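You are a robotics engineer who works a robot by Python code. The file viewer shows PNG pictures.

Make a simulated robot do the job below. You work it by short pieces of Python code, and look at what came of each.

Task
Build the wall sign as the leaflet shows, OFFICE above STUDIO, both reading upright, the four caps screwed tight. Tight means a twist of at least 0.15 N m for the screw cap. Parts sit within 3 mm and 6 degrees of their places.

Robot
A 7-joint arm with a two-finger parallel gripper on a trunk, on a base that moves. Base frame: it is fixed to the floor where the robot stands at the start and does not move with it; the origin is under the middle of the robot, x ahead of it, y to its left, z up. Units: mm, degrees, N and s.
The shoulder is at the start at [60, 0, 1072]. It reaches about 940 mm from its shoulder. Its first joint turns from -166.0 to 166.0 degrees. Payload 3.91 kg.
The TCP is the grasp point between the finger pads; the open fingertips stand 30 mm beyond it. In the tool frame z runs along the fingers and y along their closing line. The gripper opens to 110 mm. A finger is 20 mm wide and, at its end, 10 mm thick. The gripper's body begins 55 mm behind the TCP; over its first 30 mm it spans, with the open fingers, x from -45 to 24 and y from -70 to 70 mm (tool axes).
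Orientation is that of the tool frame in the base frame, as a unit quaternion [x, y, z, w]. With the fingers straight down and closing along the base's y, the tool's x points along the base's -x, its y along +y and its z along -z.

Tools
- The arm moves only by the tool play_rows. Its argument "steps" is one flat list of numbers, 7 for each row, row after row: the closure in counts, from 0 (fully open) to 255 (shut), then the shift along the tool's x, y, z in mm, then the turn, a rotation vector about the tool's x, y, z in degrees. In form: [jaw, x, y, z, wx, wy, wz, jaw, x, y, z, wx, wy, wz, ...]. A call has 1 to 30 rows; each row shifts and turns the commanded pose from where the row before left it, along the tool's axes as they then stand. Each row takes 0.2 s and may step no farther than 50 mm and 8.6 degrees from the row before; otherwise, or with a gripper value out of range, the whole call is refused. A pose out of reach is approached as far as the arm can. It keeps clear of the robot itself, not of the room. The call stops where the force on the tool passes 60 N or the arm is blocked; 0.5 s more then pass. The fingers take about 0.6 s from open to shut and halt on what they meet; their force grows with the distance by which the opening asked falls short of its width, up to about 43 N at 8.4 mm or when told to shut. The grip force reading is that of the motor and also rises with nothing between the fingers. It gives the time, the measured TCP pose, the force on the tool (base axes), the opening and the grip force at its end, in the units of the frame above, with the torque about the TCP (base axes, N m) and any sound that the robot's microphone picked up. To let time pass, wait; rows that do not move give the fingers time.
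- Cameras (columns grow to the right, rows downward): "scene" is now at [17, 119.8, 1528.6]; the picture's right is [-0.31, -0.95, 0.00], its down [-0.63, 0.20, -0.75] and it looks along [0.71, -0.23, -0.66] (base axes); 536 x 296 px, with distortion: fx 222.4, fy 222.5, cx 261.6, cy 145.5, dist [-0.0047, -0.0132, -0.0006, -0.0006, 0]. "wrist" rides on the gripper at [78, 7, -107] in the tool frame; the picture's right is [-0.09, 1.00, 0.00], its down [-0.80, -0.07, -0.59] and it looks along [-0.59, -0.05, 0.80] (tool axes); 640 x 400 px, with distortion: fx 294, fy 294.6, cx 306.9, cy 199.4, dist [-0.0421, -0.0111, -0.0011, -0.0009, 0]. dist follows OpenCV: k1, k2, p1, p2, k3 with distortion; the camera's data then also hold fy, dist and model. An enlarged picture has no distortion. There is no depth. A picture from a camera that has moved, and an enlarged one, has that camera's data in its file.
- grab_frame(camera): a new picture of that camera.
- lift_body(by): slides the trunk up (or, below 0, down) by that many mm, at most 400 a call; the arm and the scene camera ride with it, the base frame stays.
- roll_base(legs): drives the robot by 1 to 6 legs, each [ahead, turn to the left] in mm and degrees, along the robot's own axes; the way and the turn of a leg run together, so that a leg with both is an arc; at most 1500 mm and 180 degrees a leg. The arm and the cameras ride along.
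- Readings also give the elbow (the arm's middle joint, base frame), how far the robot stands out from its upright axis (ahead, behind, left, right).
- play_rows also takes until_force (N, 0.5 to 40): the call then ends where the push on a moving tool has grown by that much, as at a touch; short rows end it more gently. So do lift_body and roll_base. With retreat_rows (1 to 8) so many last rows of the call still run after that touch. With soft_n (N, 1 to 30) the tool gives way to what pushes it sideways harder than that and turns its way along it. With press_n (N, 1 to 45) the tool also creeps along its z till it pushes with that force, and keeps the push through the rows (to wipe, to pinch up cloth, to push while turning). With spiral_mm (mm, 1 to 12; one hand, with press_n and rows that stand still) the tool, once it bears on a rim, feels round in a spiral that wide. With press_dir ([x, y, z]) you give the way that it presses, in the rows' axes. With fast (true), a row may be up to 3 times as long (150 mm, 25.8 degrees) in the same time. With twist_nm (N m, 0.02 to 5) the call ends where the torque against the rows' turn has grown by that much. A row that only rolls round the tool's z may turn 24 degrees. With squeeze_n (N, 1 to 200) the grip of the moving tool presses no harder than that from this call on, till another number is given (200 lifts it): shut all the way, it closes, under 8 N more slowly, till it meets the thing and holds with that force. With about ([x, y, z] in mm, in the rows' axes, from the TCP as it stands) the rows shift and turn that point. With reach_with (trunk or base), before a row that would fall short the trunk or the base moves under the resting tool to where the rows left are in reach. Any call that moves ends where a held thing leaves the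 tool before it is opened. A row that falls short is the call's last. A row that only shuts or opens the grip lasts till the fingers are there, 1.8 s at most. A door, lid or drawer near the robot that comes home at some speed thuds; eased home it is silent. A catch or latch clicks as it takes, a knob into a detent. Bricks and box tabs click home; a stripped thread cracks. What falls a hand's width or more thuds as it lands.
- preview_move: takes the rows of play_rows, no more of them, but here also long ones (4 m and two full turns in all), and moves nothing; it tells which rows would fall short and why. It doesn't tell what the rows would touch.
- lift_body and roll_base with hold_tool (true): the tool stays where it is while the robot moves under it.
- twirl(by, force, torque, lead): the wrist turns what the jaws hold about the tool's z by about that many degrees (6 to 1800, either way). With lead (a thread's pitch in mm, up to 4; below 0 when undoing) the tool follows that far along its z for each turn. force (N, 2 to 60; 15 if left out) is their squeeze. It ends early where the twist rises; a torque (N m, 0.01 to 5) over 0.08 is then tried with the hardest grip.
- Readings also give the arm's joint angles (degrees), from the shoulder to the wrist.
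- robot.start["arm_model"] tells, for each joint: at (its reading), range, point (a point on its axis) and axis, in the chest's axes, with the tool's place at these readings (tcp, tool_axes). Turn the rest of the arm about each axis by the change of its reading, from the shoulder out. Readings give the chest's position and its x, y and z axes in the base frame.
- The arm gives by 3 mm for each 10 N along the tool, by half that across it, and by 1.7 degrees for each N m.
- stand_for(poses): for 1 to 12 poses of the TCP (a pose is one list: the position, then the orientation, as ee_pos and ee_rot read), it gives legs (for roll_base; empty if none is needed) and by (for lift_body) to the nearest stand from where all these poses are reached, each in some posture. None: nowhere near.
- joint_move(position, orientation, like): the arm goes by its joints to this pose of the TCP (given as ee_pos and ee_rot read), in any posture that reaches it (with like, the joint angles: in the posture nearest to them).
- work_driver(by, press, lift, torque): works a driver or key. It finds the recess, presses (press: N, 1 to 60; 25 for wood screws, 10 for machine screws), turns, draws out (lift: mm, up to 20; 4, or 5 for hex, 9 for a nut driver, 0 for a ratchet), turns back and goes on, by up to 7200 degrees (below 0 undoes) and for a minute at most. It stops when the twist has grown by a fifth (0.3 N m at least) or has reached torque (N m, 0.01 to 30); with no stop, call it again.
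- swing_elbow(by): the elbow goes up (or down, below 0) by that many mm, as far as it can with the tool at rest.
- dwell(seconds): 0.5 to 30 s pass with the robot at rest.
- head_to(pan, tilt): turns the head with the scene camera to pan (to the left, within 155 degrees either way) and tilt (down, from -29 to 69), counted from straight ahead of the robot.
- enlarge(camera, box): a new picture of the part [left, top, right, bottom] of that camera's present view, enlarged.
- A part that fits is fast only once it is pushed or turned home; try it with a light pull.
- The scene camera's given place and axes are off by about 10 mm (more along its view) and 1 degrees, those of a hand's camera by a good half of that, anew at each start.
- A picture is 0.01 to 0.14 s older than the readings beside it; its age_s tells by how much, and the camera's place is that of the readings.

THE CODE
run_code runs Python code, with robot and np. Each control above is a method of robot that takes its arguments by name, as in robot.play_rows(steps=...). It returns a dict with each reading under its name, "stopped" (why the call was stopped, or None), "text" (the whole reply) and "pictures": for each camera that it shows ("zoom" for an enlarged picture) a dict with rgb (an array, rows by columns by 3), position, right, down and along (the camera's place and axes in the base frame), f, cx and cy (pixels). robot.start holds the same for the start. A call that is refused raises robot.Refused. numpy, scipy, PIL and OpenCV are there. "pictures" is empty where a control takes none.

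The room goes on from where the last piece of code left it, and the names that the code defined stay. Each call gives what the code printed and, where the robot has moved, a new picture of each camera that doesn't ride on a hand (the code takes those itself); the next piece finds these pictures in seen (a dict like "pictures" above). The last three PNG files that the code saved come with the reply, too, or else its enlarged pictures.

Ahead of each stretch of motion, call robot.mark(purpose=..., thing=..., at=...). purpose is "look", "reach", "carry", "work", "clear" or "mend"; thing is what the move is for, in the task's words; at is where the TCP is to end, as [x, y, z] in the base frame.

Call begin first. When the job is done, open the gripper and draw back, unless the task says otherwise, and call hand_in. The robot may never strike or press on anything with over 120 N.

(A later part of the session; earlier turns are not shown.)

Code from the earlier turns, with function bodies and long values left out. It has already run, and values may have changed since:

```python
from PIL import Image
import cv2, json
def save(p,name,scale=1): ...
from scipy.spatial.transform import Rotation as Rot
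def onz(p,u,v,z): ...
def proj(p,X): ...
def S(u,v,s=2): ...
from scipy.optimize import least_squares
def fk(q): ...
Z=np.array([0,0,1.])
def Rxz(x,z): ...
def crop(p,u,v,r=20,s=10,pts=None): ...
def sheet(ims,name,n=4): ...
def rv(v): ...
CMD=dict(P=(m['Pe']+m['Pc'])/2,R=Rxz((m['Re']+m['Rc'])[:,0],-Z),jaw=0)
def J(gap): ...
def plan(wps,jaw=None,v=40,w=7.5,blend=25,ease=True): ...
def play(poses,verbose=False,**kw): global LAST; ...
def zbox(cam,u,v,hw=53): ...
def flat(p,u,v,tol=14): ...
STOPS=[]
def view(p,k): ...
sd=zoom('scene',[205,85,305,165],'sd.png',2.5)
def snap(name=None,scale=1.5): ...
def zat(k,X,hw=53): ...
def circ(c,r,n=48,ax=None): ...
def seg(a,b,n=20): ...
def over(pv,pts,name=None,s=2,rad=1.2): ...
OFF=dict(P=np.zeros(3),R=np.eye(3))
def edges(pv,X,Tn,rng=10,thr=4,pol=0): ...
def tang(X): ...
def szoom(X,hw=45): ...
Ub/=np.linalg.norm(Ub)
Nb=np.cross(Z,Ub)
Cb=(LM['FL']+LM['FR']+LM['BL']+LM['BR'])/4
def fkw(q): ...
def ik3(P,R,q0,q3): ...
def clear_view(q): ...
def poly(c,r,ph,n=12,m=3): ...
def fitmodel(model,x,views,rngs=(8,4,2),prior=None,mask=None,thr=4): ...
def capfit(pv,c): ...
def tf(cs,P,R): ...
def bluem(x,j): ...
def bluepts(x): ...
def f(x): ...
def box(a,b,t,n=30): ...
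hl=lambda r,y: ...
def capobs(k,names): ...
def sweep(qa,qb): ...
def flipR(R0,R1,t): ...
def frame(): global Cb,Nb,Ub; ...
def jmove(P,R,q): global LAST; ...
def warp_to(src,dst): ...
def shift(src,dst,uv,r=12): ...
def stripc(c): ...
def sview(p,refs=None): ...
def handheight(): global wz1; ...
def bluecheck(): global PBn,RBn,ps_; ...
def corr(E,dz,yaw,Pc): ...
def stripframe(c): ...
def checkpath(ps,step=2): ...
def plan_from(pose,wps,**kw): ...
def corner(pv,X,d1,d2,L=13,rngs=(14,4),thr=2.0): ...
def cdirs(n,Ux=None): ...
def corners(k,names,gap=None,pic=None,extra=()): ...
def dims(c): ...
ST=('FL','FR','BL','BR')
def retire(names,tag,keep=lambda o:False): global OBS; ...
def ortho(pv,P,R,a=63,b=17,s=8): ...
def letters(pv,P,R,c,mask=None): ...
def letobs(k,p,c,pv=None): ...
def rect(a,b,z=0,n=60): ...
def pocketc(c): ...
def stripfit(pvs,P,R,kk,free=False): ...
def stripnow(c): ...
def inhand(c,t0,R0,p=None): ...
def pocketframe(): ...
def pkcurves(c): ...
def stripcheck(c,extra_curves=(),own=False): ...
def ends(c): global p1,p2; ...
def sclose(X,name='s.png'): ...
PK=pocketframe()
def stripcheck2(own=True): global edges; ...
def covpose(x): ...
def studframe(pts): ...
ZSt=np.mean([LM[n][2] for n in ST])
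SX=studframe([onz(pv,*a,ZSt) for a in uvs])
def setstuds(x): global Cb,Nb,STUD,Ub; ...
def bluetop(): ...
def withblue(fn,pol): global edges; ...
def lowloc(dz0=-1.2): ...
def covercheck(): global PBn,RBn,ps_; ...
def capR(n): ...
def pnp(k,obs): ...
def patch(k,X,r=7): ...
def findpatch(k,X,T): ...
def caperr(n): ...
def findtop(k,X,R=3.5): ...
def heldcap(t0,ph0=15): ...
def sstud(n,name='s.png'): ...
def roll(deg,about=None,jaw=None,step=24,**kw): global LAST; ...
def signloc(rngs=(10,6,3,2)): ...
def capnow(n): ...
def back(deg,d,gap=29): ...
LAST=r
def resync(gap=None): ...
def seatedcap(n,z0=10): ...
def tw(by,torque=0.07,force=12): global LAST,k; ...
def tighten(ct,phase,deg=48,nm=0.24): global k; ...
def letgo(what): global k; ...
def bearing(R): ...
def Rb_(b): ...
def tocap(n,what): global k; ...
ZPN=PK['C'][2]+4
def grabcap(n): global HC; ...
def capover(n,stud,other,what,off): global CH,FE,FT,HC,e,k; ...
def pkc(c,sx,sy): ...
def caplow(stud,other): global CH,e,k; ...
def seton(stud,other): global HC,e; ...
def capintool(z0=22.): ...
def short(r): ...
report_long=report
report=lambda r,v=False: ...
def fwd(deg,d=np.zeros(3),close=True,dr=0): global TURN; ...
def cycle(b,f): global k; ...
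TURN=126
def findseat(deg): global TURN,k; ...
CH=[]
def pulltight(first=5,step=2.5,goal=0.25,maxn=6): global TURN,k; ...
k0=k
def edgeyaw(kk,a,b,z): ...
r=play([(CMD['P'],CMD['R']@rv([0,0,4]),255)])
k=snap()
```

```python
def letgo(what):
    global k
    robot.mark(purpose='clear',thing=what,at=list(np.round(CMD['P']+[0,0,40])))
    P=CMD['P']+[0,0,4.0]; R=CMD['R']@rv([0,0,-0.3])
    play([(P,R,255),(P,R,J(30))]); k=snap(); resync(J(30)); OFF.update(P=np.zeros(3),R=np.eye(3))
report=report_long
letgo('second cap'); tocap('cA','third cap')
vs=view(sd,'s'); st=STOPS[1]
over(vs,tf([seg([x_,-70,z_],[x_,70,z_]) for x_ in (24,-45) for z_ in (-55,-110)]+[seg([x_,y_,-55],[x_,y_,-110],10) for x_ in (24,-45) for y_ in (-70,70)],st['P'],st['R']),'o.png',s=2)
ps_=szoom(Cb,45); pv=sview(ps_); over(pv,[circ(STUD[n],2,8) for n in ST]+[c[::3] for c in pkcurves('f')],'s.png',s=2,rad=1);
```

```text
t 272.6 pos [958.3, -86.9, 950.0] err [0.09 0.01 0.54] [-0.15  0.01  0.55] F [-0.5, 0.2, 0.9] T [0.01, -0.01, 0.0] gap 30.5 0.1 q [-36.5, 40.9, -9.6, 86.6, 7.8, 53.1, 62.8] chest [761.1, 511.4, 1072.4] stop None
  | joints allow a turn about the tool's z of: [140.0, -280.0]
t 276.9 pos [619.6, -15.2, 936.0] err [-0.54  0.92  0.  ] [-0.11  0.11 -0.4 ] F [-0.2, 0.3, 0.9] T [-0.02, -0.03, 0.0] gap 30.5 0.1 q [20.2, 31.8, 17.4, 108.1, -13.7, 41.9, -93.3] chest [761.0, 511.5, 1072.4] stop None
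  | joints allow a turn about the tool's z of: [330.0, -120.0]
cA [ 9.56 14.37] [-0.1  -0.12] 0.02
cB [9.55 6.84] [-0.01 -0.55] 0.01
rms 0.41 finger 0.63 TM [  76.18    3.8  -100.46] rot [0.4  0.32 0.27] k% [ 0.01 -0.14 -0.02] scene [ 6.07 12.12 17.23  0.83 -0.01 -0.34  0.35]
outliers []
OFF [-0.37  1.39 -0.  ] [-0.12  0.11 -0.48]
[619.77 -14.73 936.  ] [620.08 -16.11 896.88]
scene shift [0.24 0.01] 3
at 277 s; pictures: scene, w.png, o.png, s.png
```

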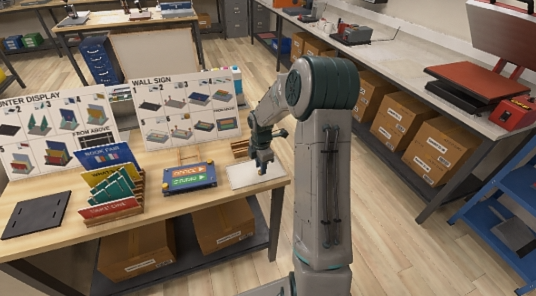

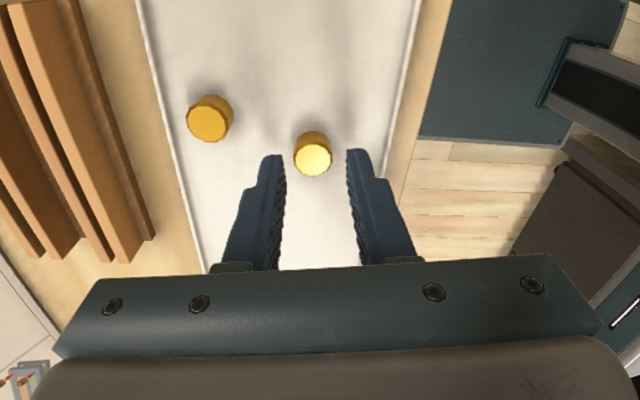

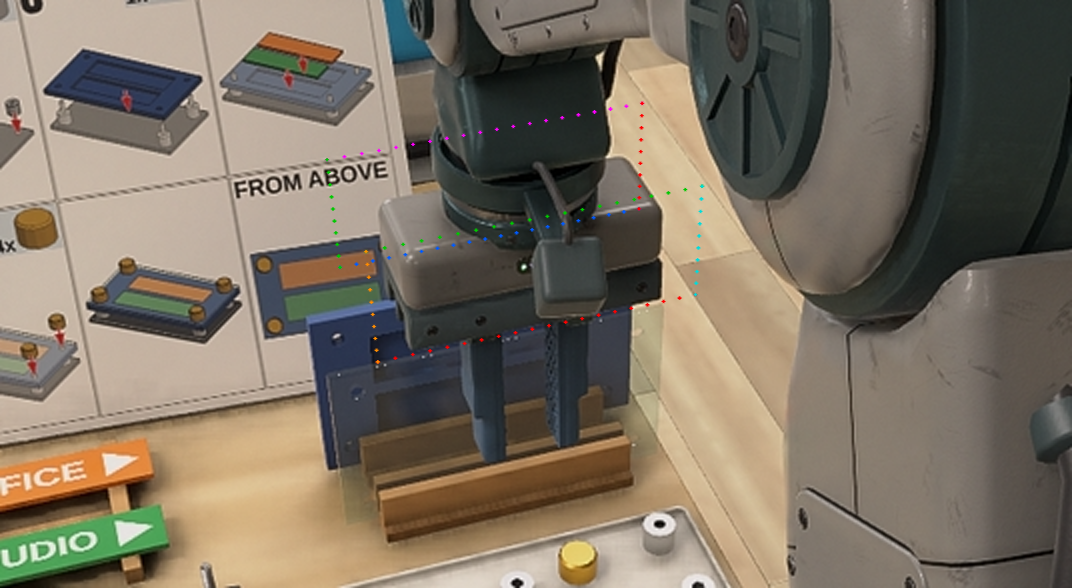

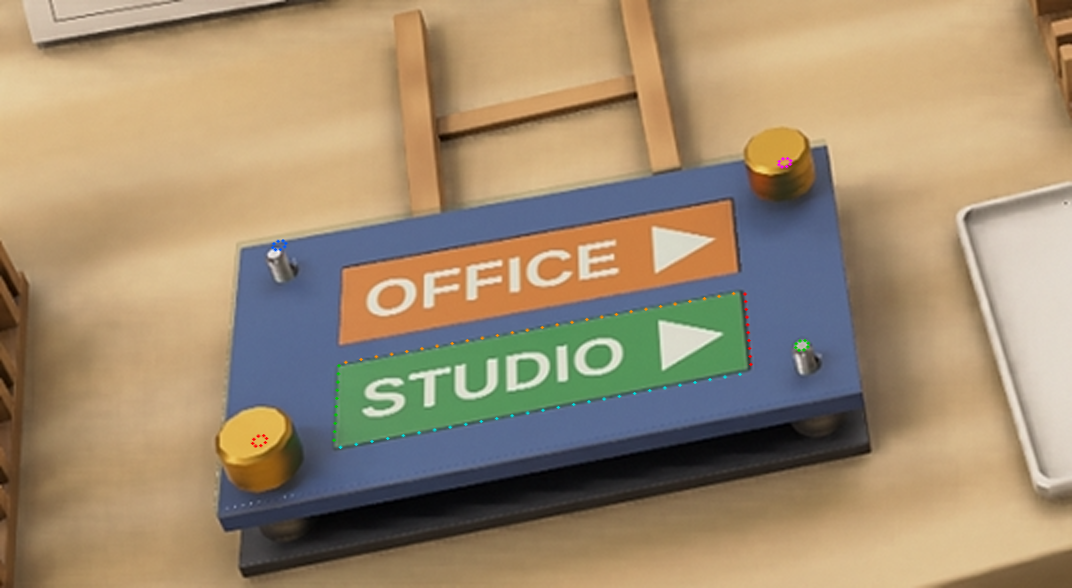

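```python
def updatesign(pv,obs):
    global SX
    Lq=dict(zip(ST,[(80,40),(-80,40),(80,-40),(-80,-40)])); pts={n:onz(pv,*uv,z)[:2] for n,(uv,z) in obs.items()}
    s=least_squares(lambda x:np.concatenate([rv([0,0,x[2]])[:2,:2]@Lq[n]+x[:2]-p for n,p in pts.items()]),SX); print(SX,'->',s.x,s.fun); SX=s.x; setstuds(SX)
    C=np.r_[(Cb-0.5*Ub-0.3*Nb)[:2],PK['C'][2]]; PK.update(C=C,f=C+20.92*Nb,b=C-20.92*Nb,R=Rxz(-Ub,-Z))
updatesign(pv,dict(BL=(S(275,252),ZSt),FR=(S(802,345),ZSt),BR=(flat(ps_,*S(778,149)),ZPN+15),FL=(flat(ps_,*S(254,431)),ZPN+15)))
def captop(k,n):
    X=np.r_[STUD[n][:2],ZPN+15]; p,uv=zat(k,X,60); pv=view(p,k); u0=flat(p,*uv,tol=22); x,med,_=capfit(pv,onz(pv,*u0,X[2])); print('cap',n,x,med)
    u2=proj(pv,[x[0],x[1],X[2]])[0]; CH.append(crop(p,*u2,r=160,s=200/320,pts=proj(pv,np.vstack(poly([x[0],x[1],X[2]],x[2],x[3]))))); return (p,u2,X,1.5)
findtop0=findtop; CAPPED={'BR','FL'}
def findtop(k,X,R=3.5):
    n=min(STUD,key=lambda m:np.linalg.norm(STUD[m]-X)); return captop(k,n) if n in CAPPED else findtop0(k,X,R)
grabcap('cA'); capover('cA','BL',['FL'],'third cap onto the back left stud',[0,-1,0])
```

```text
[ 870.55 -110.69  -13.88] -> [ 871.54 -108.86  -12.79] [ 0.46  0.56  0.03  0.43 -0.57 -0.38  0.08 -0.61]
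t 278.6 pos [619.6, -17.3, 917.2] err [-0.86  0.2  -1.48] [ 0.22 -0.01 -0.43] F [-0.6, 0.4, 0.7] T [0.01, 0.02, 0.02] gap 21.1 20.2 q [19.7, 34.1, 17.0, 107.8, -14.5, 40.5, -93.2] chest [760.9, 511.2, 1072.4] stop None
  | joints allow a turn about the tool's z of: [330.0, -120.0]
cap in hand [ 0.05 -0.   20.28 15.06  0.54] (0.14, 70)
t 282.0 pos [938.1, -163.8, 982.9] err [-2.65  0.77 -0.57] [ 0.23 -0.12 -0.4 ] F [-0.3, -0.5, -0.8] T [-0.01, -0.04, 0.02] gap 21.1 20.3 q [-15.7, 49.9, 19.8, 65.6, -16.1, 67.3, -63.2] chest [761.1, 511.2, 1072.4] stop None
  | joints allow a turn about the tool's z of: [270.0, -120.0]
cap FL [958.21 -88.81   9.46   7.71] 0.04
pnp [-4.12 -0.69  3.7   0.11  0.02 -0.83] 3.8 2
OFF [-6.63 -0.17  2.32] [ 0.37 -0.01 -1.26]
cap in hand [-0.33 -0.06 20.86 14.82 -0.54] (0.27, 77)
cap bottom minus stud top [-6.1   0.99 30.75]
at 282 s; pictures: scene, w.png, h.png, ch.png
```

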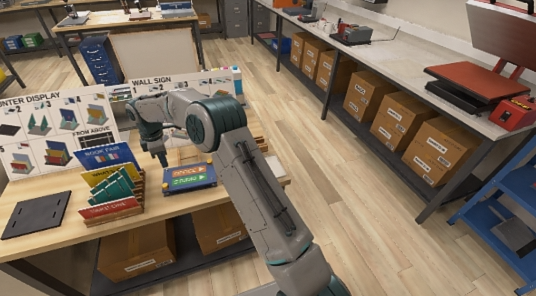

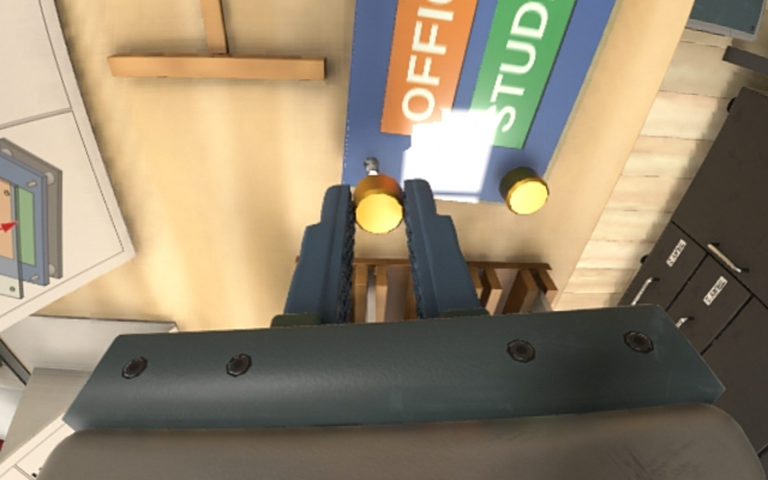

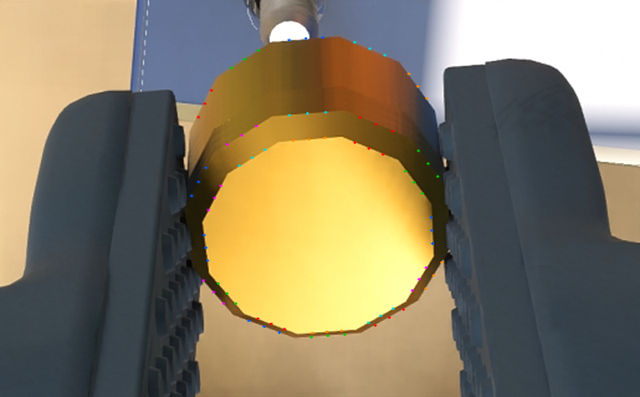

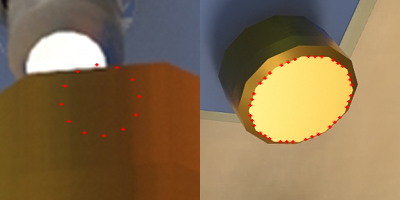

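```python
import inspect
st=STOPS[k]; print({a:b for a,b in st.items() if a!='pic'}); print(OFF, CMD, STUD)
st['P']=st['P0'].copy(); st['R']=st['R0'].copy()
save(st['pic'],'w.png',1.5)
p,uv=zat(k,STUD['BL'],60); print(uv); save(p,'z1.png',1)
```

```text
{'Pe': array([ 938.1, -163.8,  982.9]), 'Re': array([[-1.  ,  0.01,  0.  ],
       [ 0.01,  1.  ,  0.  ],
       [-0.  ,  0.  , -1.  ]]), 'Pc': array([ 938.37, -164.3 ,  981.28]), 'Rc': array([[-1.  ,  0.01, -0.  ],
       [ 0.01,  1.  ,  0.01],
       [ 0.  ,  0.01, -1.  ]]), 'Pf': array([ 939.06, -163.77,  982.1 ]), 'Rf': array([[-1.  ,  0.01,  0.  ],
       [ 0.01,  1.  ,  0.01],
       [-0.  ,  0.01, -1.  ]]), 'Pcmd': array([ 940.75, -164.57,  983.47]), 'Rcmd': array([[-1.  ,  0.01,  0.  ],
       [ 0.01,  1.  ,  0.  ],
       [ 0.  ,  0.  , -1.  ]]), 'P0': array([ 938.24, -164.05,  982.09]), 'R0': array([[-1.  ,  0.01,  0.  ],
       [ 0.01,  1.  ,  0.  ],
       [-0.  ,  0.  , -1.  ]]), 'P': array([ 934.12, -164.74,  985.79]), 'R': array([[-1.  ,  0.03,  0.  ],
       [ 0.03,  1.  ,  0.01],
       [-0.  ,  0.01, -1.  ]])}
{'P': array([-6.63, -0.17,  2.32]), 'R': array([[ 1.  ,  0.02, -0.  ],
       [-0.02,  1.  , -0.01],
       [ 0.  ,  0.01,  1.  ]])} {'P': array([ 940.75, -164.57,  983.47]), 'R': array([[-1.  ,  0.01,  0.  ],
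       [ 0.01,  1.  ,  0.  ],
       [ 0.  ,  0.  , -1.  ]]), 'jaw': 255} {'FL': array([958.41, -87.56, 919.18]), 'FR': array([802.38, -52.14, 919.18]), 'BL': array([ 940.7 , -165.57,  919.18]), 'BR': array([ 784.67, -130.15,  919.18])}
[319.94 200.56]
at 282 s; pictures: w.png, z1.png
```

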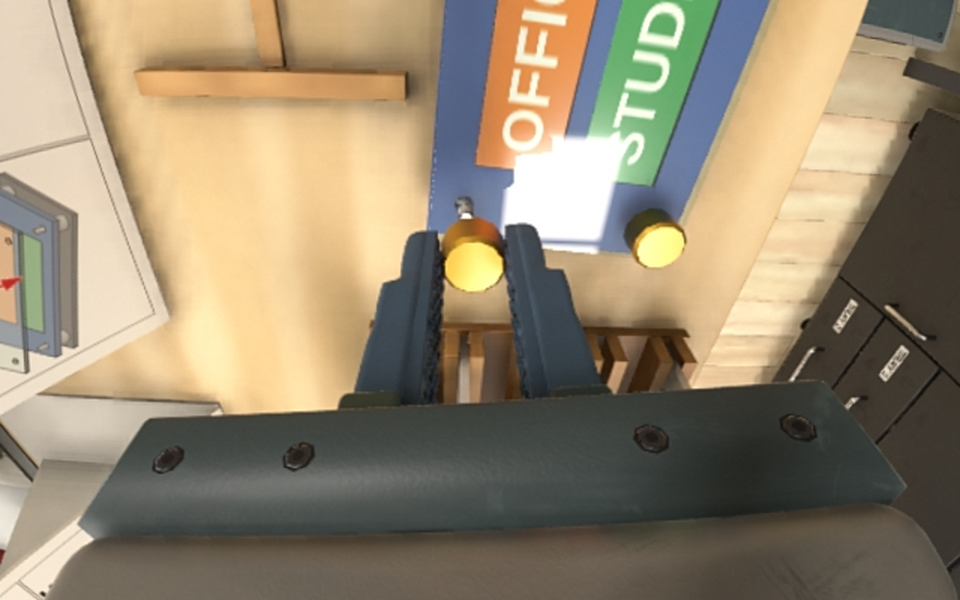

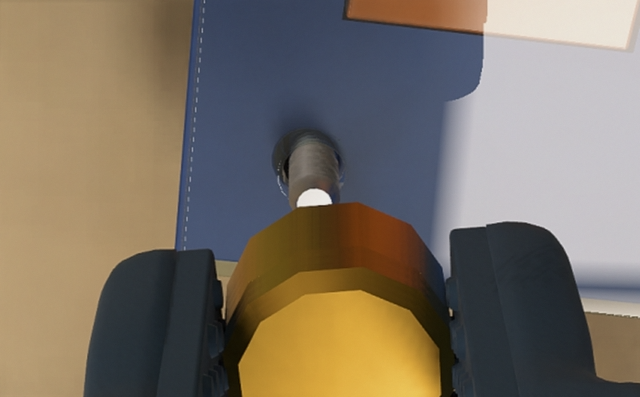

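```python
CH=[]; X=STUD['BL']; pv=view(p,k); Y=onz(pv,314,204,X[2])
def half(x,j):
    a=np.radians(np.linspace(100,260,20)); return [np.c_[x[0]+2*np.cos(a)*-1,x[1]+2*np.sin(a),np.full(20,X[2])]]
print(proj(pv,half(Y,0)[0])[[0,10,19]])
a=np.radians(np.linspace(-80,80,20))
half=lambda x,j:[np.c_[x[0]-2*np.cos(a),x[1]-2*np.sin(a),np.full(20,X[2])]]
print(proj(pv,half(Y,0)[0])[[0,10,19]])
x,med,n=fitmodel(half,Y[:2],[pv],(3,2)); u2=proj(pv,np.r_[x[:2],X[2]])[0]; print(x,med,n,u2)
CH.append(crop(p,*u2,r=50,s=2,pts=proj(pv,circ(np.r_[x[:2],X[2]],2,12))))
oBL=(p,u2,X,0.5); oFL=captop(k,'FL')
pnp(k,[oBL,oFL]); e=caperr('BL')
# check against pocket corners
for c,sx,sy in (('b',-1,-1),('b',-1,1),('f',-1,1),('f',-1,-1)):
    Xc=pkc(c,sx,sy); pp,uv=zat(k,Xc); CH.append(crop(pp,*uv,r=50,s=2,pts=uv)); print(Xc)
sheet(CH,'ch.png',len(CH))
```

```text
[[331.28 205.1 ]
 [314.44 219.75]
 [297.34 208.37]]
[[330.72 199.61]
 [311.   188.29]
 [296.7  202.9 ]]
[ 941.09 -166.29] 0.01 20 [314.05 204.25]
cap FL [958.21 -88.81   9.47   7.59] 0.05
pnp [-0.82  0.74  0.95  0.03  0.   -0.18] 0.8 2
OFF [-3.34  1.26 -0.43] [ 0.29 -0.03 -0.6 ]
cap bottom minus stud top [-2.8   2.38 28.  ]
[ 923.36 -159.71  908.58]
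[ 930.85 -126.75  908.58]
[940.11 -85.95 908.58]
[ 932.63 -118.91  908.58]
at 282 s; pictures: ch.png
```

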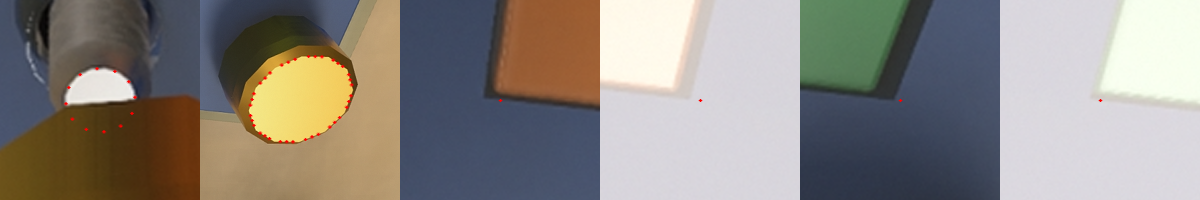

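```python
FE=[pkc('b',-1,-1),pkc('f',-1,1),pkc('b',-1,-1)*0.5+pkc('b',-1,1)*0.5+PK['R']@[22,0,0]]; print(FE); FT=[patch(k,X)[0] for X in FE]
play(plan([(CMD['P']-e+[0,0,2.8],None)],v=20)); caplow('BL',['FL']); save(STOPS[k]['pic'],'w.png',1.2)
```

```text
[array([ 923.36, -159.71,  908.58]), array([940.11, -85.95, 908.58]), array([ 905.65, -138.36,  908.58])]
t 283.0 pos [942.3, -167.4, 959.0] err [-1.25 -0.45  0.73] [ 0.23 -0.12 -0.4 ] F [-0.5, 0.1, -0.5] T [-0.02, -0.01, -0.03] gap 21.1 19.7 q [-16.1, 52.2, 19.4, 65.3, -16.6, 65.3, -62.9] chest [761.1, 511.2, 1072.4] stop None
  | joints allow a turn about the tool's z of: [270.0, -120.0]
cap FL [959.36 -87.22   9.47   7.57] 0.02
patch [1.75 0.75] 0.94
patch [1.38 0.38] 0.98
patch [1.62 0.5 ] 0.96
pnp [-1.94 -0.79  0.75  0.02  0.01 -0.17] 1.0 4
OFF [-2.67 -1.02  0.81] [ 0.32 -0.08 -0.57]
cap bottom minus stud top [ 0.7  -2.26  4.04]
at 283 s; pictures: scene, ch.png, w.png
```

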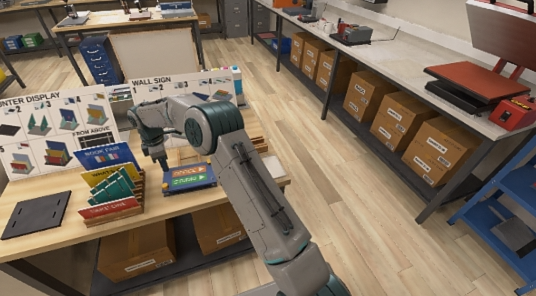

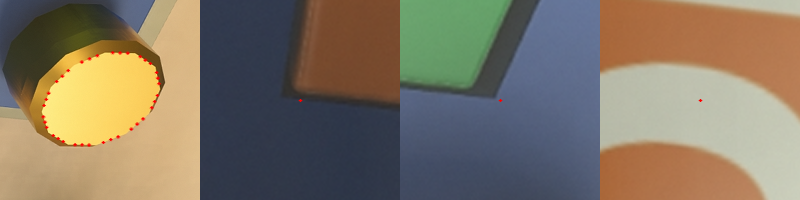

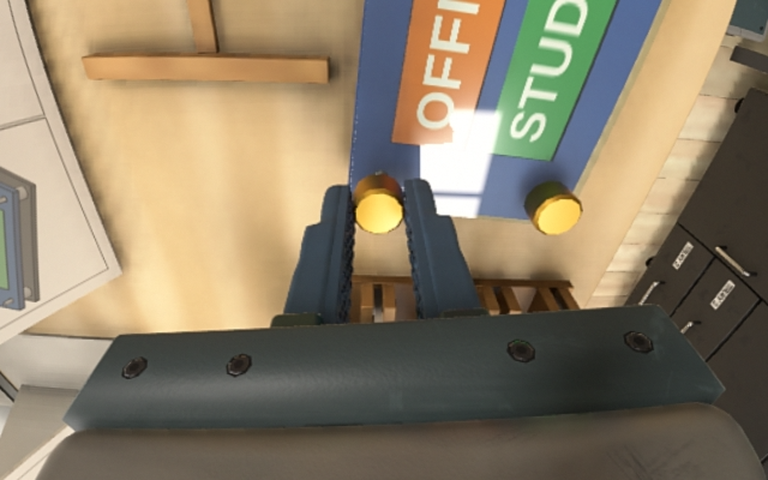

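```python
play(plan([(CMD['P']-e*[.85,.85,1]+[0,0,2.0],None)],v=20)); caplow('BL',['FL'])
```

```text
t 283.4 pos [943.5, -165.6, 957.4] err [ 0.55 -0.57  1.17] [ 0.23 -0.12 -0.4 ] F [-0.4, -0.6, -0.9] T [0.01, 0.0, -0.07] gap 21.1 20.1 q [-16.1, 51.9, 19.4, 66.2, -16.6, 64.7, -62.7] chest [761.1, 511.3, 1072.4] stop None
  | joints allow a turn about the tool's z of: [270.0, -120.0]
cap FL [959.21 -86.72   9.49   7.67] 0.02
patch [1.38 1.12] 0.94
patch [1.12 1.  ] 0.98
patch [1.38 1.  ] 0.98
pnp [-1.53 -1.18  0.49  0.01  0.   -0.14] 0.9 4
OFF [-1.92 -1.18  0.64] [ 0.27 -0.06 -0.56]
cap bottom minus stud top [ 0.84 -0.53  1.84]
at 283 s; pictures: scene, ch.png
```

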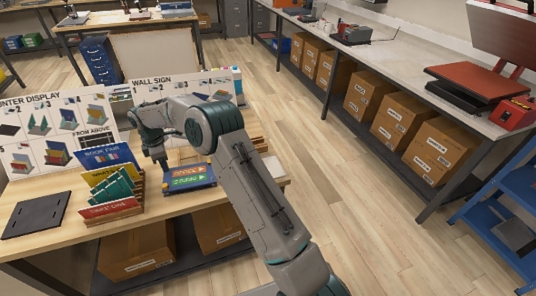

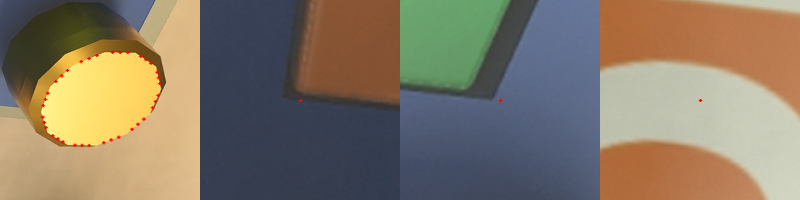

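```python
seton('BL',['FL'])
```

```text
t 285.3 pos [941.4, -163.9, 949.6] err [-0.79  0.65  0.2 ] [ 0.23 -0.12 -0.4 ] F [-0.1, -0.2, 0.3] T [0.04, -0.01, -0.01] gap 21.1 20.4 q [-16.1, 52.2, 19.3, 66.3, -16.7, 64.3, -62.7] chest [761.1, 511.4, 1072.3] stop stopped in row 5: the force on the tool changed by as much as was asked; the commanded pose now lies on the row's line, as far along as the tool got
  | joints allow a turn about the tool's z of: [270.0, -120.0]
  | stopped in row 5: the force on the tool changed by as much as was asked; the commanded pose now lies on the row's line, as far along as the tool got
cap FL [957.45 -87.91   9.35   7.61] 0.01
patch [0.38 0.88] 0.91
patch [-0.25 -0.25] 0.97
patch [0.62 0.5 ] 0.97
pnp [-1.29 -0.99  2.25  0.03  0.   -0.23] 1.1 4
OFF [-1.74 -1.02  3.22] [ 0.28 -0.05 -0.62]
cap bottom minus stud top [ 0.26  0.11 -2.87]
cap in hand [-0.29 -0.07 20.95 14.93 -0.57] (0.23, 75)
cap bottom minus stud top [ 0.23  0.1  -2.95]
at 285 s; pictures: scene, ch.png, h.png
```

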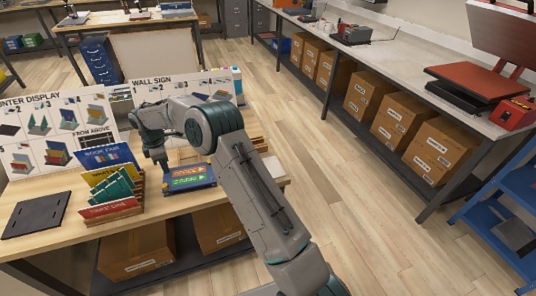

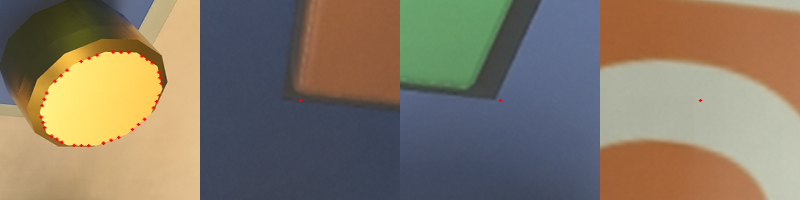

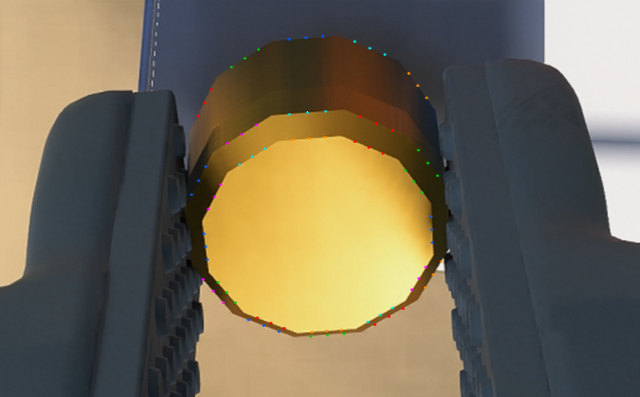

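```python
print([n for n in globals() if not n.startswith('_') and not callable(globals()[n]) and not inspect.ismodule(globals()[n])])
print(bearing(CMD['R']))
save(STOPS[k]['pic'],'w.png',1.5)
ps_=zbox('scene',150,150,70); save(ps_,'s.png',1.5)
```

```text
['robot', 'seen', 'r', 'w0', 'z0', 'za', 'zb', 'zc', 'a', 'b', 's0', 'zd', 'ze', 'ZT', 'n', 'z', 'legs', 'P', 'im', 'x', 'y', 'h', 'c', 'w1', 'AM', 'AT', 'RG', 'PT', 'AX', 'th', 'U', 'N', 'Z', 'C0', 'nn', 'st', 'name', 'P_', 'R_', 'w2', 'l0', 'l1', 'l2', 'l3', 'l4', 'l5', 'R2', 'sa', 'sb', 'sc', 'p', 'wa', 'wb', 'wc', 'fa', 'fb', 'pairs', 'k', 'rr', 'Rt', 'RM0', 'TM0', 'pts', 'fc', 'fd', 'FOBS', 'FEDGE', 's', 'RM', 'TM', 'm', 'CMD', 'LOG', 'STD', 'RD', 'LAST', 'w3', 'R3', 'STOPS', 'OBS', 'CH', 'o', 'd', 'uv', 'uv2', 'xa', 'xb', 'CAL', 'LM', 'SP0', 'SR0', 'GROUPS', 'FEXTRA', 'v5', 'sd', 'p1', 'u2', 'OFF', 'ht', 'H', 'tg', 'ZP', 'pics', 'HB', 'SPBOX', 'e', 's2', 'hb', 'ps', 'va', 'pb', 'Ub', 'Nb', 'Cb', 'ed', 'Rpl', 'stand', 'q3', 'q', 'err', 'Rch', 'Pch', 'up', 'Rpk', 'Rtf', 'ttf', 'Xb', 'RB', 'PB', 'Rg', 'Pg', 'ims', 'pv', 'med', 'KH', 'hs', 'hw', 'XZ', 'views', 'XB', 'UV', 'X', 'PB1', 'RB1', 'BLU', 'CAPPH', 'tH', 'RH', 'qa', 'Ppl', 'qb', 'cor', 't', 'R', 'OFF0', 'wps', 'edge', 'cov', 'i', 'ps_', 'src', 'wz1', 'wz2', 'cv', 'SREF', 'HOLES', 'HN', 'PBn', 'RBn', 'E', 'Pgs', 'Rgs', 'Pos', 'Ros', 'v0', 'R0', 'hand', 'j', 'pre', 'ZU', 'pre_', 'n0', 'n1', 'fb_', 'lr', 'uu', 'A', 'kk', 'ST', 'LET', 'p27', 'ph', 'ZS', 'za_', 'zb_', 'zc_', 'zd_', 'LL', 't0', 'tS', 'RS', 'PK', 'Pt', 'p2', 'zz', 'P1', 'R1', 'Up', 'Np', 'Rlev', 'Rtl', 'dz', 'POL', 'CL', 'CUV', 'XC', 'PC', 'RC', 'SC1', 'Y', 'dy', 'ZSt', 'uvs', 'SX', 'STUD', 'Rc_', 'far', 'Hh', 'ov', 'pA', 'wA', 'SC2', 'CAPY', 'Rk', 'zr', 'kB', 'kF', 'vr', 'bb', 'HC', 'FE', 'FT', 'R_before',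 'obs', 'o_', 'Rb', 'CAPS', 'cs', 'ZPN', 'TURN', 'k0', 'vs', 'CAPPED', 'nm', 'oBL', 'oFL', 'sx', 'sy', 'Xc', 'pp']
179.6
at 285 s; pictures: w.png, s.png
```

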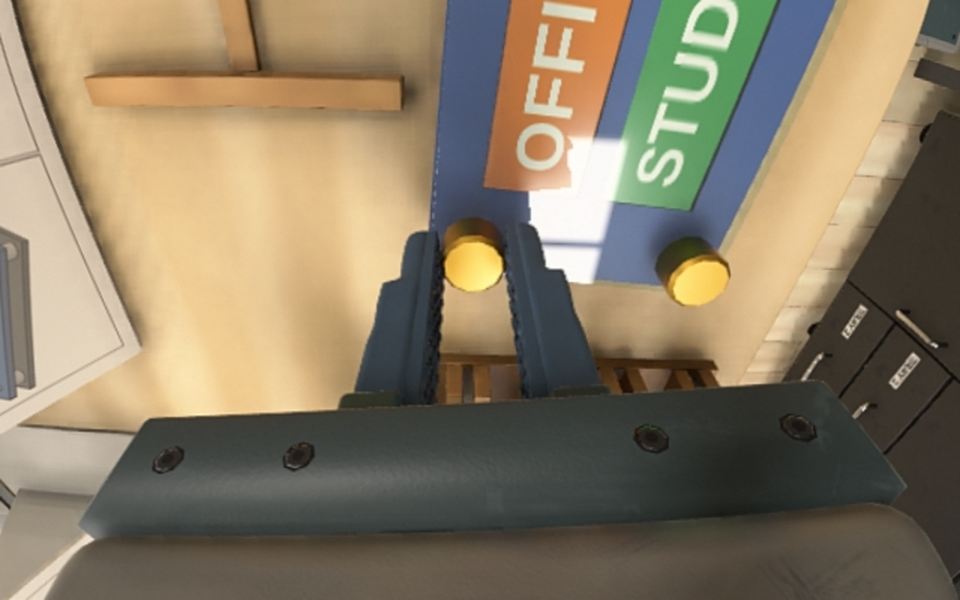

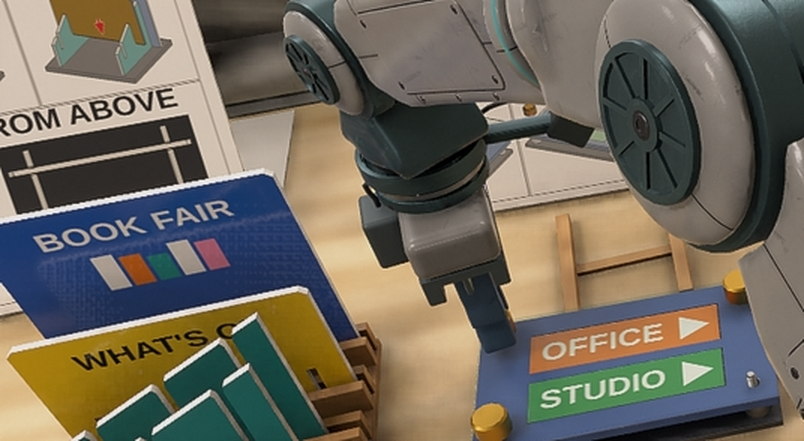

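```python
pv=sview(ps_); sc_=ps_['rgb'].shape[1]/804
def vert(lo,hi,z0):
    A=onz(pv,lo[0]*sc_,lo[1]*sc_,z0)
    zz=min(np.arange(900,1100,1.),key=lambda z:np.linalg.norm(proj(pv,[A[0],A[1],z])[0]-np.array(hi)*sc_)); return A,onz(pv,hi[0]*sc_,hi[1]*sc_,zz)
for z0 in (890,910,925): print(z0,vert((358,338),(274,173),z0),vert((357,383),(305,290),z0))
print(onz(pv,560*sc_,200*sc_,879),onz(pv,490*sc_,208*sc_,879))
for b_ in (30,45,60): print(b_,STUD['BL'][:2]+95*np.array([np.cos(np.radians(b_)),np.sin(np.radians(b_))]))
```

```text
numpy/_core/fromnumeric.py:3860: RuntimeWarning: Mean of empty slice.
  return _methods._mean(a, axis=axis, dtype=dtype,
numpy/_core/_methods.py:144: RuntimeWarning: invalid value encountered in scalar divide
  ret = ret.dtype.type(ret / rcount)
scene shift nan 0
Traceback (most recent call last):
  File "code133", line 2, in <module>
    pv=sview(ps_); sc_=ps_['rgb'].shape[1]/804
  File "code54", line 11, in sview
    d=np.median(ds,0)*p['f']; print('scene shift',d,len(ds)); v=view(p,'s'); v['cx']+=d[0]; v['cy']+=d[1]; return v
                                                                                      ~^^^
IndexError: invalid index to scalar variable.
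at 285 s; pictures: 645_zoom.png, 646_zoom.png, 647_zoom.png
```

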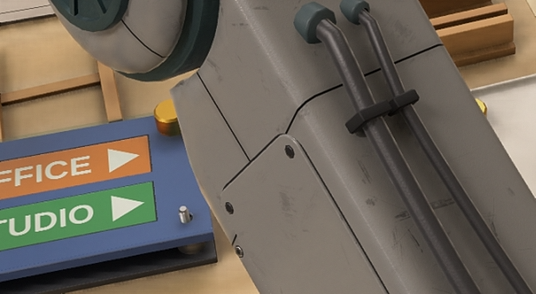

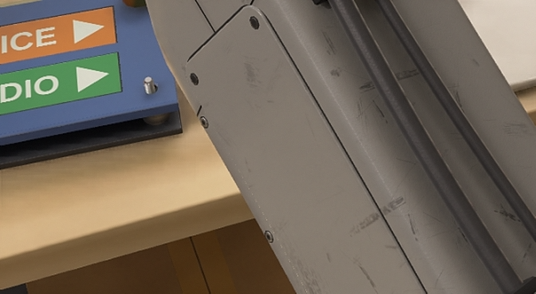

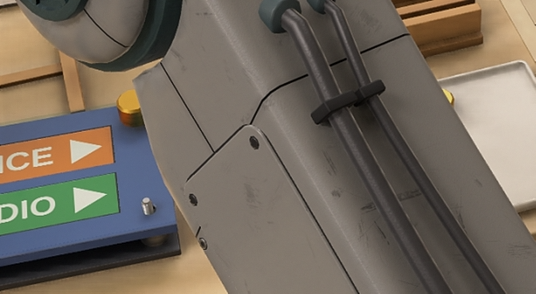

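```python
pv=view(ps_,'s'); sc_=ps_['rgb'].shape[1]/804
def vert(lo,hi,z0):
    A=onz(pv,lo[0]*sc_,lo[1]*sc_,z0)
    zz=min(np.arange(900,1100,1.),key=lambda z:np.linalg.norm(proj(pv,[A[0],A[1],z])[0]-np.array(hi)*sc_)); return A,onz(pv,hi[0]*sc_,hi[1]*sc_,zz)
for z0_ in (890,910,925): print(z0_,vert((358,338),(274,173),z0_),vert((357,383),(305,290),z0_))
print(onz(pv,560*sc_,200*sc_,879),onz(pv,490*sc_,208*sc_,879))
for b_ in (30,45,60): print(b_,STUD['BL'][:2]+95*np.array([np.cos(np.radians(b_)),np.sin(np.radians(b_))]))
```

```text
890 (array([1031.23, -231.85,  890.  ]), array([1028.98, -232.69, 1041.  ])) (array([1035.99, -189.43,  890.  ]), array([1035.83, -189.02,  981.  ]))
910 (array([1026.72, -209.87,  910.  ]), array([1024.65, -211.26, 1056.  ])) (array([1031.34, -168.75,  910.  ]), array([1031.24, -168.61,  998.  ]))
925 (array([1023.34, -193.38,  925.  ]), array([1021.19, -194.11, 1068.  ])) (array([1027.84, -153.23,  925.  ]), array([1027.73, -153.01, 1011.  ]))
[ 876.33 -326.08  879.  ] [ 927.32 -341.58  879.  ]
30 [1022.97 -118.07]
45 [1007.87  -98.4 ]
60 [988.2 -83.3]
at 285 s; pictures: none, as the robot has not moved
```

```python
robot.mark(purpose='work',thing='third cap',at=list(np.round(np.array(LAST['ee_pos'])-[0,0,4])))
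report=lambda r,v=False:short(r)
b0=bearing(CMD['R']); r=play([(CMD['P']-[0,0,1.0],CMD['R']@rv([0,0,6+24*i]),255) for i in range(7)],twist_nm=0.16)
TURN=(b0-bearing(Rot.from_quat(r['ee_rot']).as_matrix()))%360; print(TURN); k=snap('w.png',1.2); CH=[]; capintool(21.3); sheet(CH,'ch.png',len(CH))
```

```text
t 287.1 z 951.1 F [-2.6, 0.1, -0.2] T [-0.02, 0.07, 0.02] gap 21.0 q3,q7 -13.3 71.4 bearing 29 None []
150.52669776027534
   cap in tool [ 0.04 -0.07 20.39 14.99] 0.19 82
at 287 s; pictures: scene, w.png, ch.png
```

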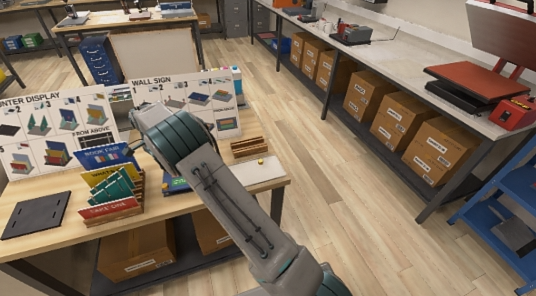

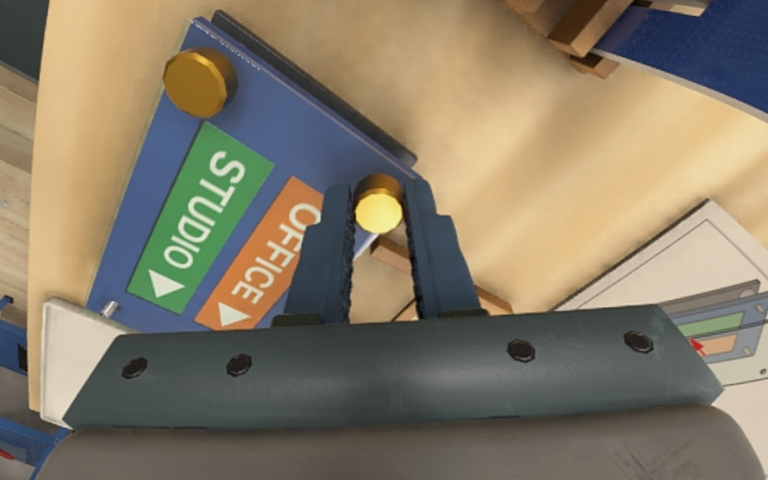

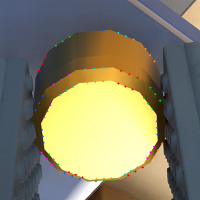

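```python
CH=[]; r=cycle(210,210); k=snap('w.png',1.2); capintool(); sheet(CH,'ch.png',len(CH))
```

```text
t 289.8 z 949.9 F [0.2, 0.0, -0.6] T [-0.02, 0.04, 0.0] gap 29.1 q3,q7 31.9 -116.5 bearing -121 None []
   cap in tool [-1.77  0.46 19.19 14.66] 0.2 81
t 290.8 z 951.5 F [-0.8, 0.3, 1.3] T [0.0, 0.0, 0.03] gap 21.2 q3,q7 32.0 -116.6 bearing -120 None []
t 293.1 z 951.2 F [-1.8, -2.1, 0.5] T [-0.06, 0.03, 0.02] gap 21.2 q3,q7 -13.0 71.4 bearing 29 None []
   total 361
   cap in tool [ 0.53 -0.06 21.03 15.24] 0.14 82
at 293 s; pictures: scene, w.png, ch.png
```

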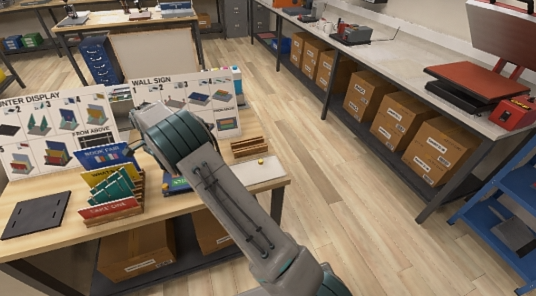

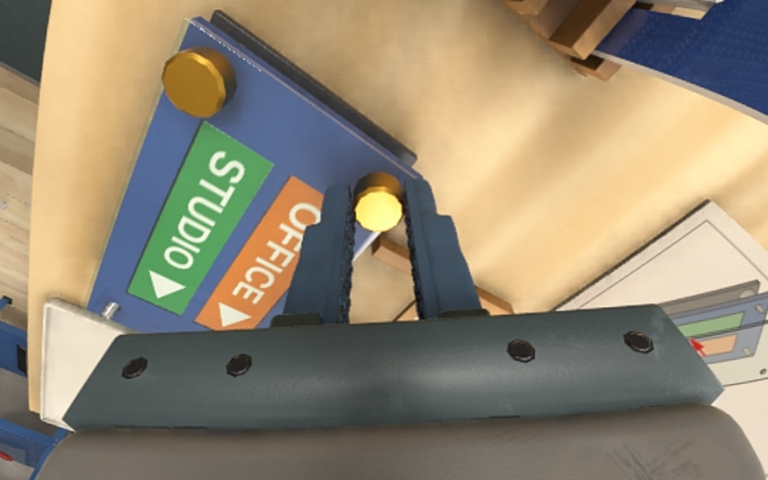

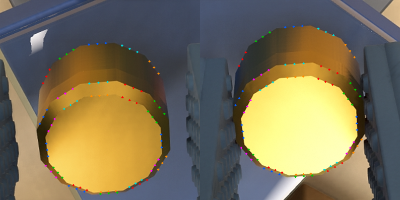

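```python
CH=[]
for d_ in (240,240,210,210):
    r=cycle(d_,d_)
    if r['stopped'] or np.linalg.norm(r['wrist_force'])>10: break
k=snap('w.png',1.2); capintool(); sheet(CH,'ch.png',len(CH))
```

```text
t 296.0 z 951.0 F [-1.1, -0.6, 0.3] T [0.0, -0.01, -0.03] gap 28.8 q3,q7 38.1 -144.1 bearing -90 None []
   cap in tool [-1.24 -0.28 21.42 15.42] 0.2 81
t 297.1 z 952.0 F [-1.0, -2.9, -0.2] T [-0.02, 0.09, 0.04] gap 21.3 q3,q7 38.1 -143.3 bearing -91 None []
t 299.7 z 950.5 F [-1.7, 0.7, 0.6] T [-0.05, 0.01, 0.03] gap 21.0 q3,q7 -13.0 71.6 bearing 29 None []
   total 601
t 302.8 z 950.0 F [-0.5, 0.0, 0.9] T [-0.01, 0.03, 0.01] gap 28.9 q3,q7 38.1 -143.6 bearing -91 None []
   cap in tool [-1.35 -0.05 21.42 14.22] 0.19 82
t 303.9 z 952.9 F [-0.5, -0.5, -0.1] T [-0.03, 0.05, 0.01] gap 21.4 q3,q7 38.2 -143.8 bearing -90 None []
t 306.5 z 950.1 F [-1.9, -1.9, -0.5] T [-0.1, 0.07, -0.05] gap 21.4 q3,q7 -12.9 71.0 bearing 30 None []
   total 841
t 309.7 z 951.5 F [0.5, -0.5, -0.2] T [0.04, 0.0, 0.03] gap 29.3 q3,q7 32.7 -116.7 bearing -120 None []
   cap in tool [-0.26 -0.53 22.37 14.67] 0.1 82
t 310.7 z 950.2 F [-0.7, -0.7, 0.4] T [-0.01, -0.02, -0.02] gap 21.0 q3,q7 32.5 -116.6 bearing -120 None []
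t 313.0 z 948.9 F [-1.6, -1.6, -0.4] T [-0.02, 0.06, 0.08] gap 21.0 q3,q7 -12.8 71.0 bearing 30 None []
   total 1051
t 315.7 z 951.2 F [-0.7, -0.7, -0.3] T [0.0, 0.05, 0.02] gap 29.0 q3,q7 32.8 -116.7 bearing -120 None []
   cap in tool [-0.92  0.2  21.63 14.64] 0.18 82
t 317.2 z 950.4 F [-0.5, 0.9, 0.4] T [0.05, 0.04, 0.01] gap 21.0 q3,q7 32.8 -117.0 bearing -119 None []
t 319.5 z 950.2 F [-1.5, 0.6, -0.4] T [0.0, 0.07, 0.01] gap 21.0 q3,q7 -12.4 70.6 bearing 30 None []
   total 1261
   cap in tool [ 0.72 -0.08 21.91 14.16] 0.06 82
at 319 s; pictures: scene, w.png, ch.png
```

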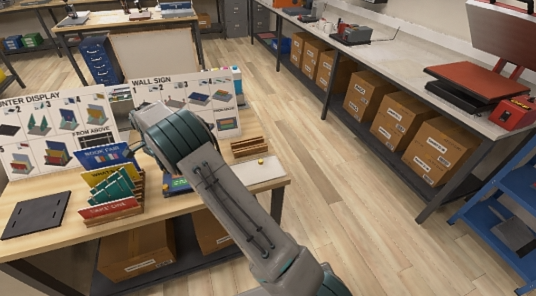

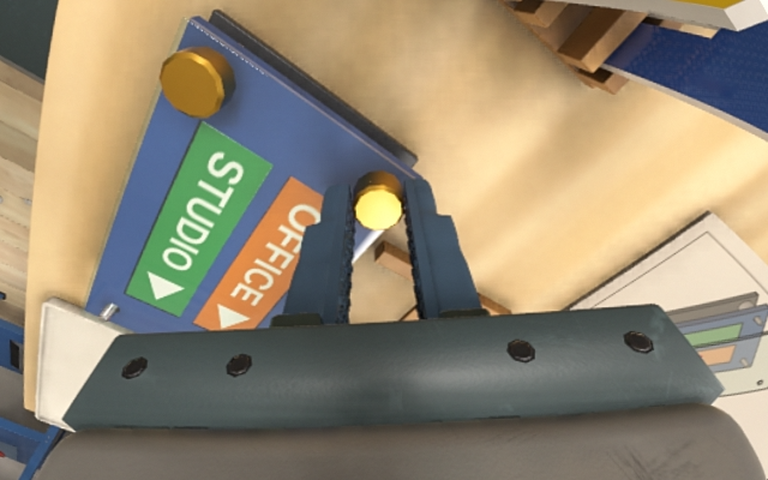

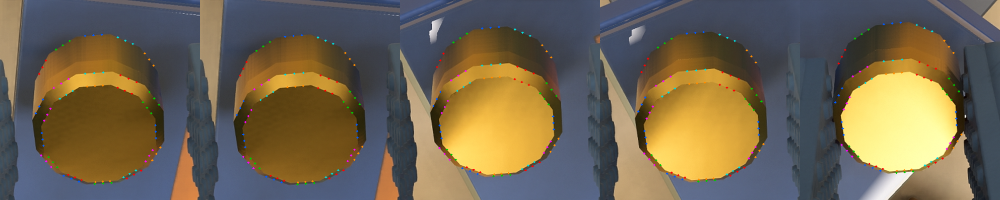

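```python
ps2=zbox('scene',150,150,70)
from PIL import Image
Image.fromarray(np.vstack([ps_['rgb'],ps2['rgb']])).resize((1072,1184)).save('s.png')
ks=[i for i in range(len(STOPS)) if abs(bearing(STOPS[i]['R0'])-30)<3 and np.linalg.norm(STOPS[i]['P0'][:2]-STUD['BL'][:2])<10]; print(ks,[ (STOPS[i]['P0'],bearing(STOPS[i]['R0'])) for i in ks])
Image.fromarray(np.hstack([STOPS[i]['pic']['rgb'][:130,420:] for i in ks])).resize((440*len(ks),260)).save('c.png')
```

```text
[90, 92, 97] [(array([ 941.08, -164.17,  951.03]), np.float64(29.086419920081745)), (array([ 940.67, -163.44,  950.92]), np.float64(29.163717747046782)), (array([ 942.29, -159.62,  949.41]), np.float64(30.294154925902138))]
at 319 s; pictures: s.png, c.png
```

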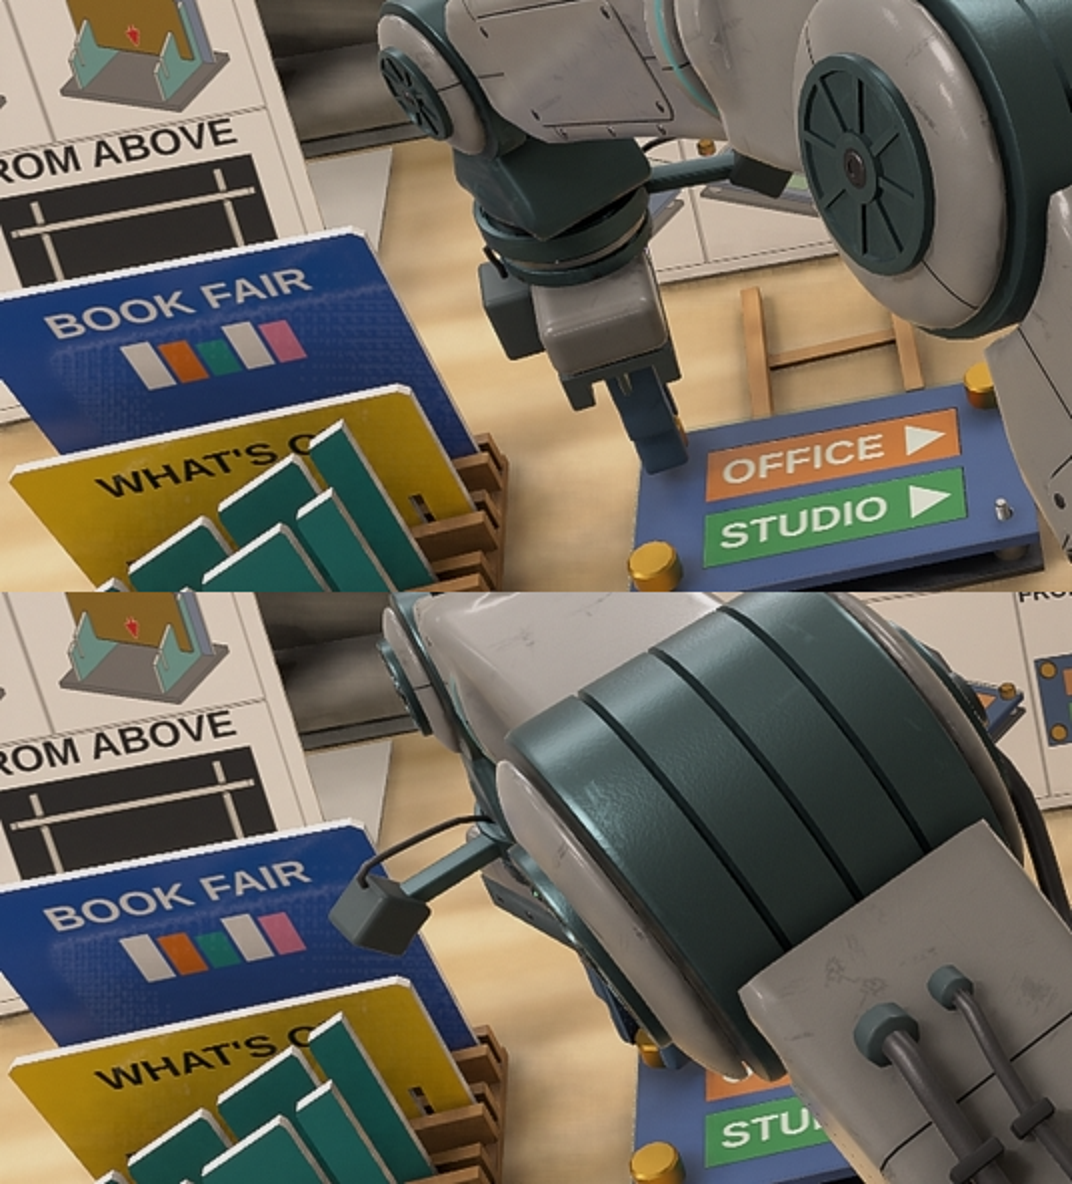

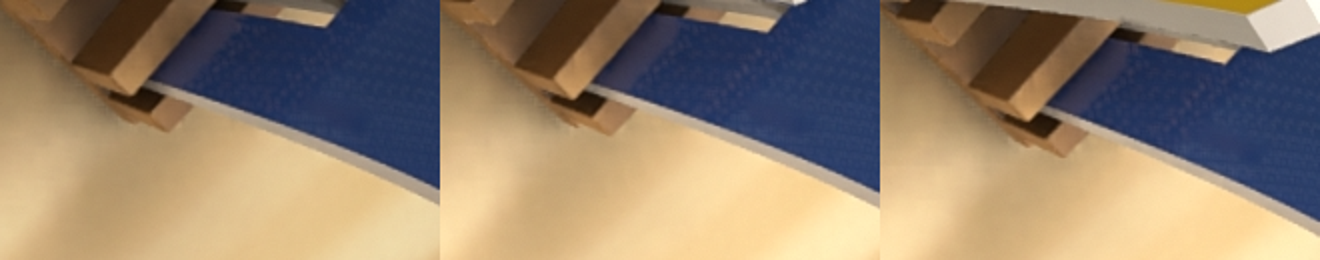

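```python
CH=[]; r=cycle(240,135)
if not r['stopped']: r=findseat(78)
capintool(); sheet(CH,'ch.png',len(CH))
```

```text
t 322.6 z 950.5 F [0.0, 0.5, -0.2] T [-0.01, -0.01, 0.01] gap 28.9 q3,q7 38.8 -144.3 bearing -89 None []
   cap in tool [-2.43 -0.8  22.46 14.46] 0.13 82
t 324.2 z 950.1 F [-0.7, 0.5, 2.1] T [0.02, 0.01, 0.01] gap 20.6 q3,q7 38.8 -144.6 bearing -89 None []
t 325.8 z 949.7 F [-0.3, 0.8, 0.9] T [0.01, 0.02, 0.03] gap 20.6 q3,q7 10.4 -23.4 bearing 136 None []
   total 1396
t 330.7 z 948.7 F [-0.4, 0.9, 0.7] T [0.04, 0.03, -0.13] gap 20.3 q3,q7 -1.1 23.4 bearing 83 stopped in row 19: the torque grew by the amount asked; the commanded pose is now the measured one []
   total 1449
   cap in tool [-0.69 -0.08 21.98 14.45] 0.05 81
at 331 s; pictures: scene, w.png, ch.png
```

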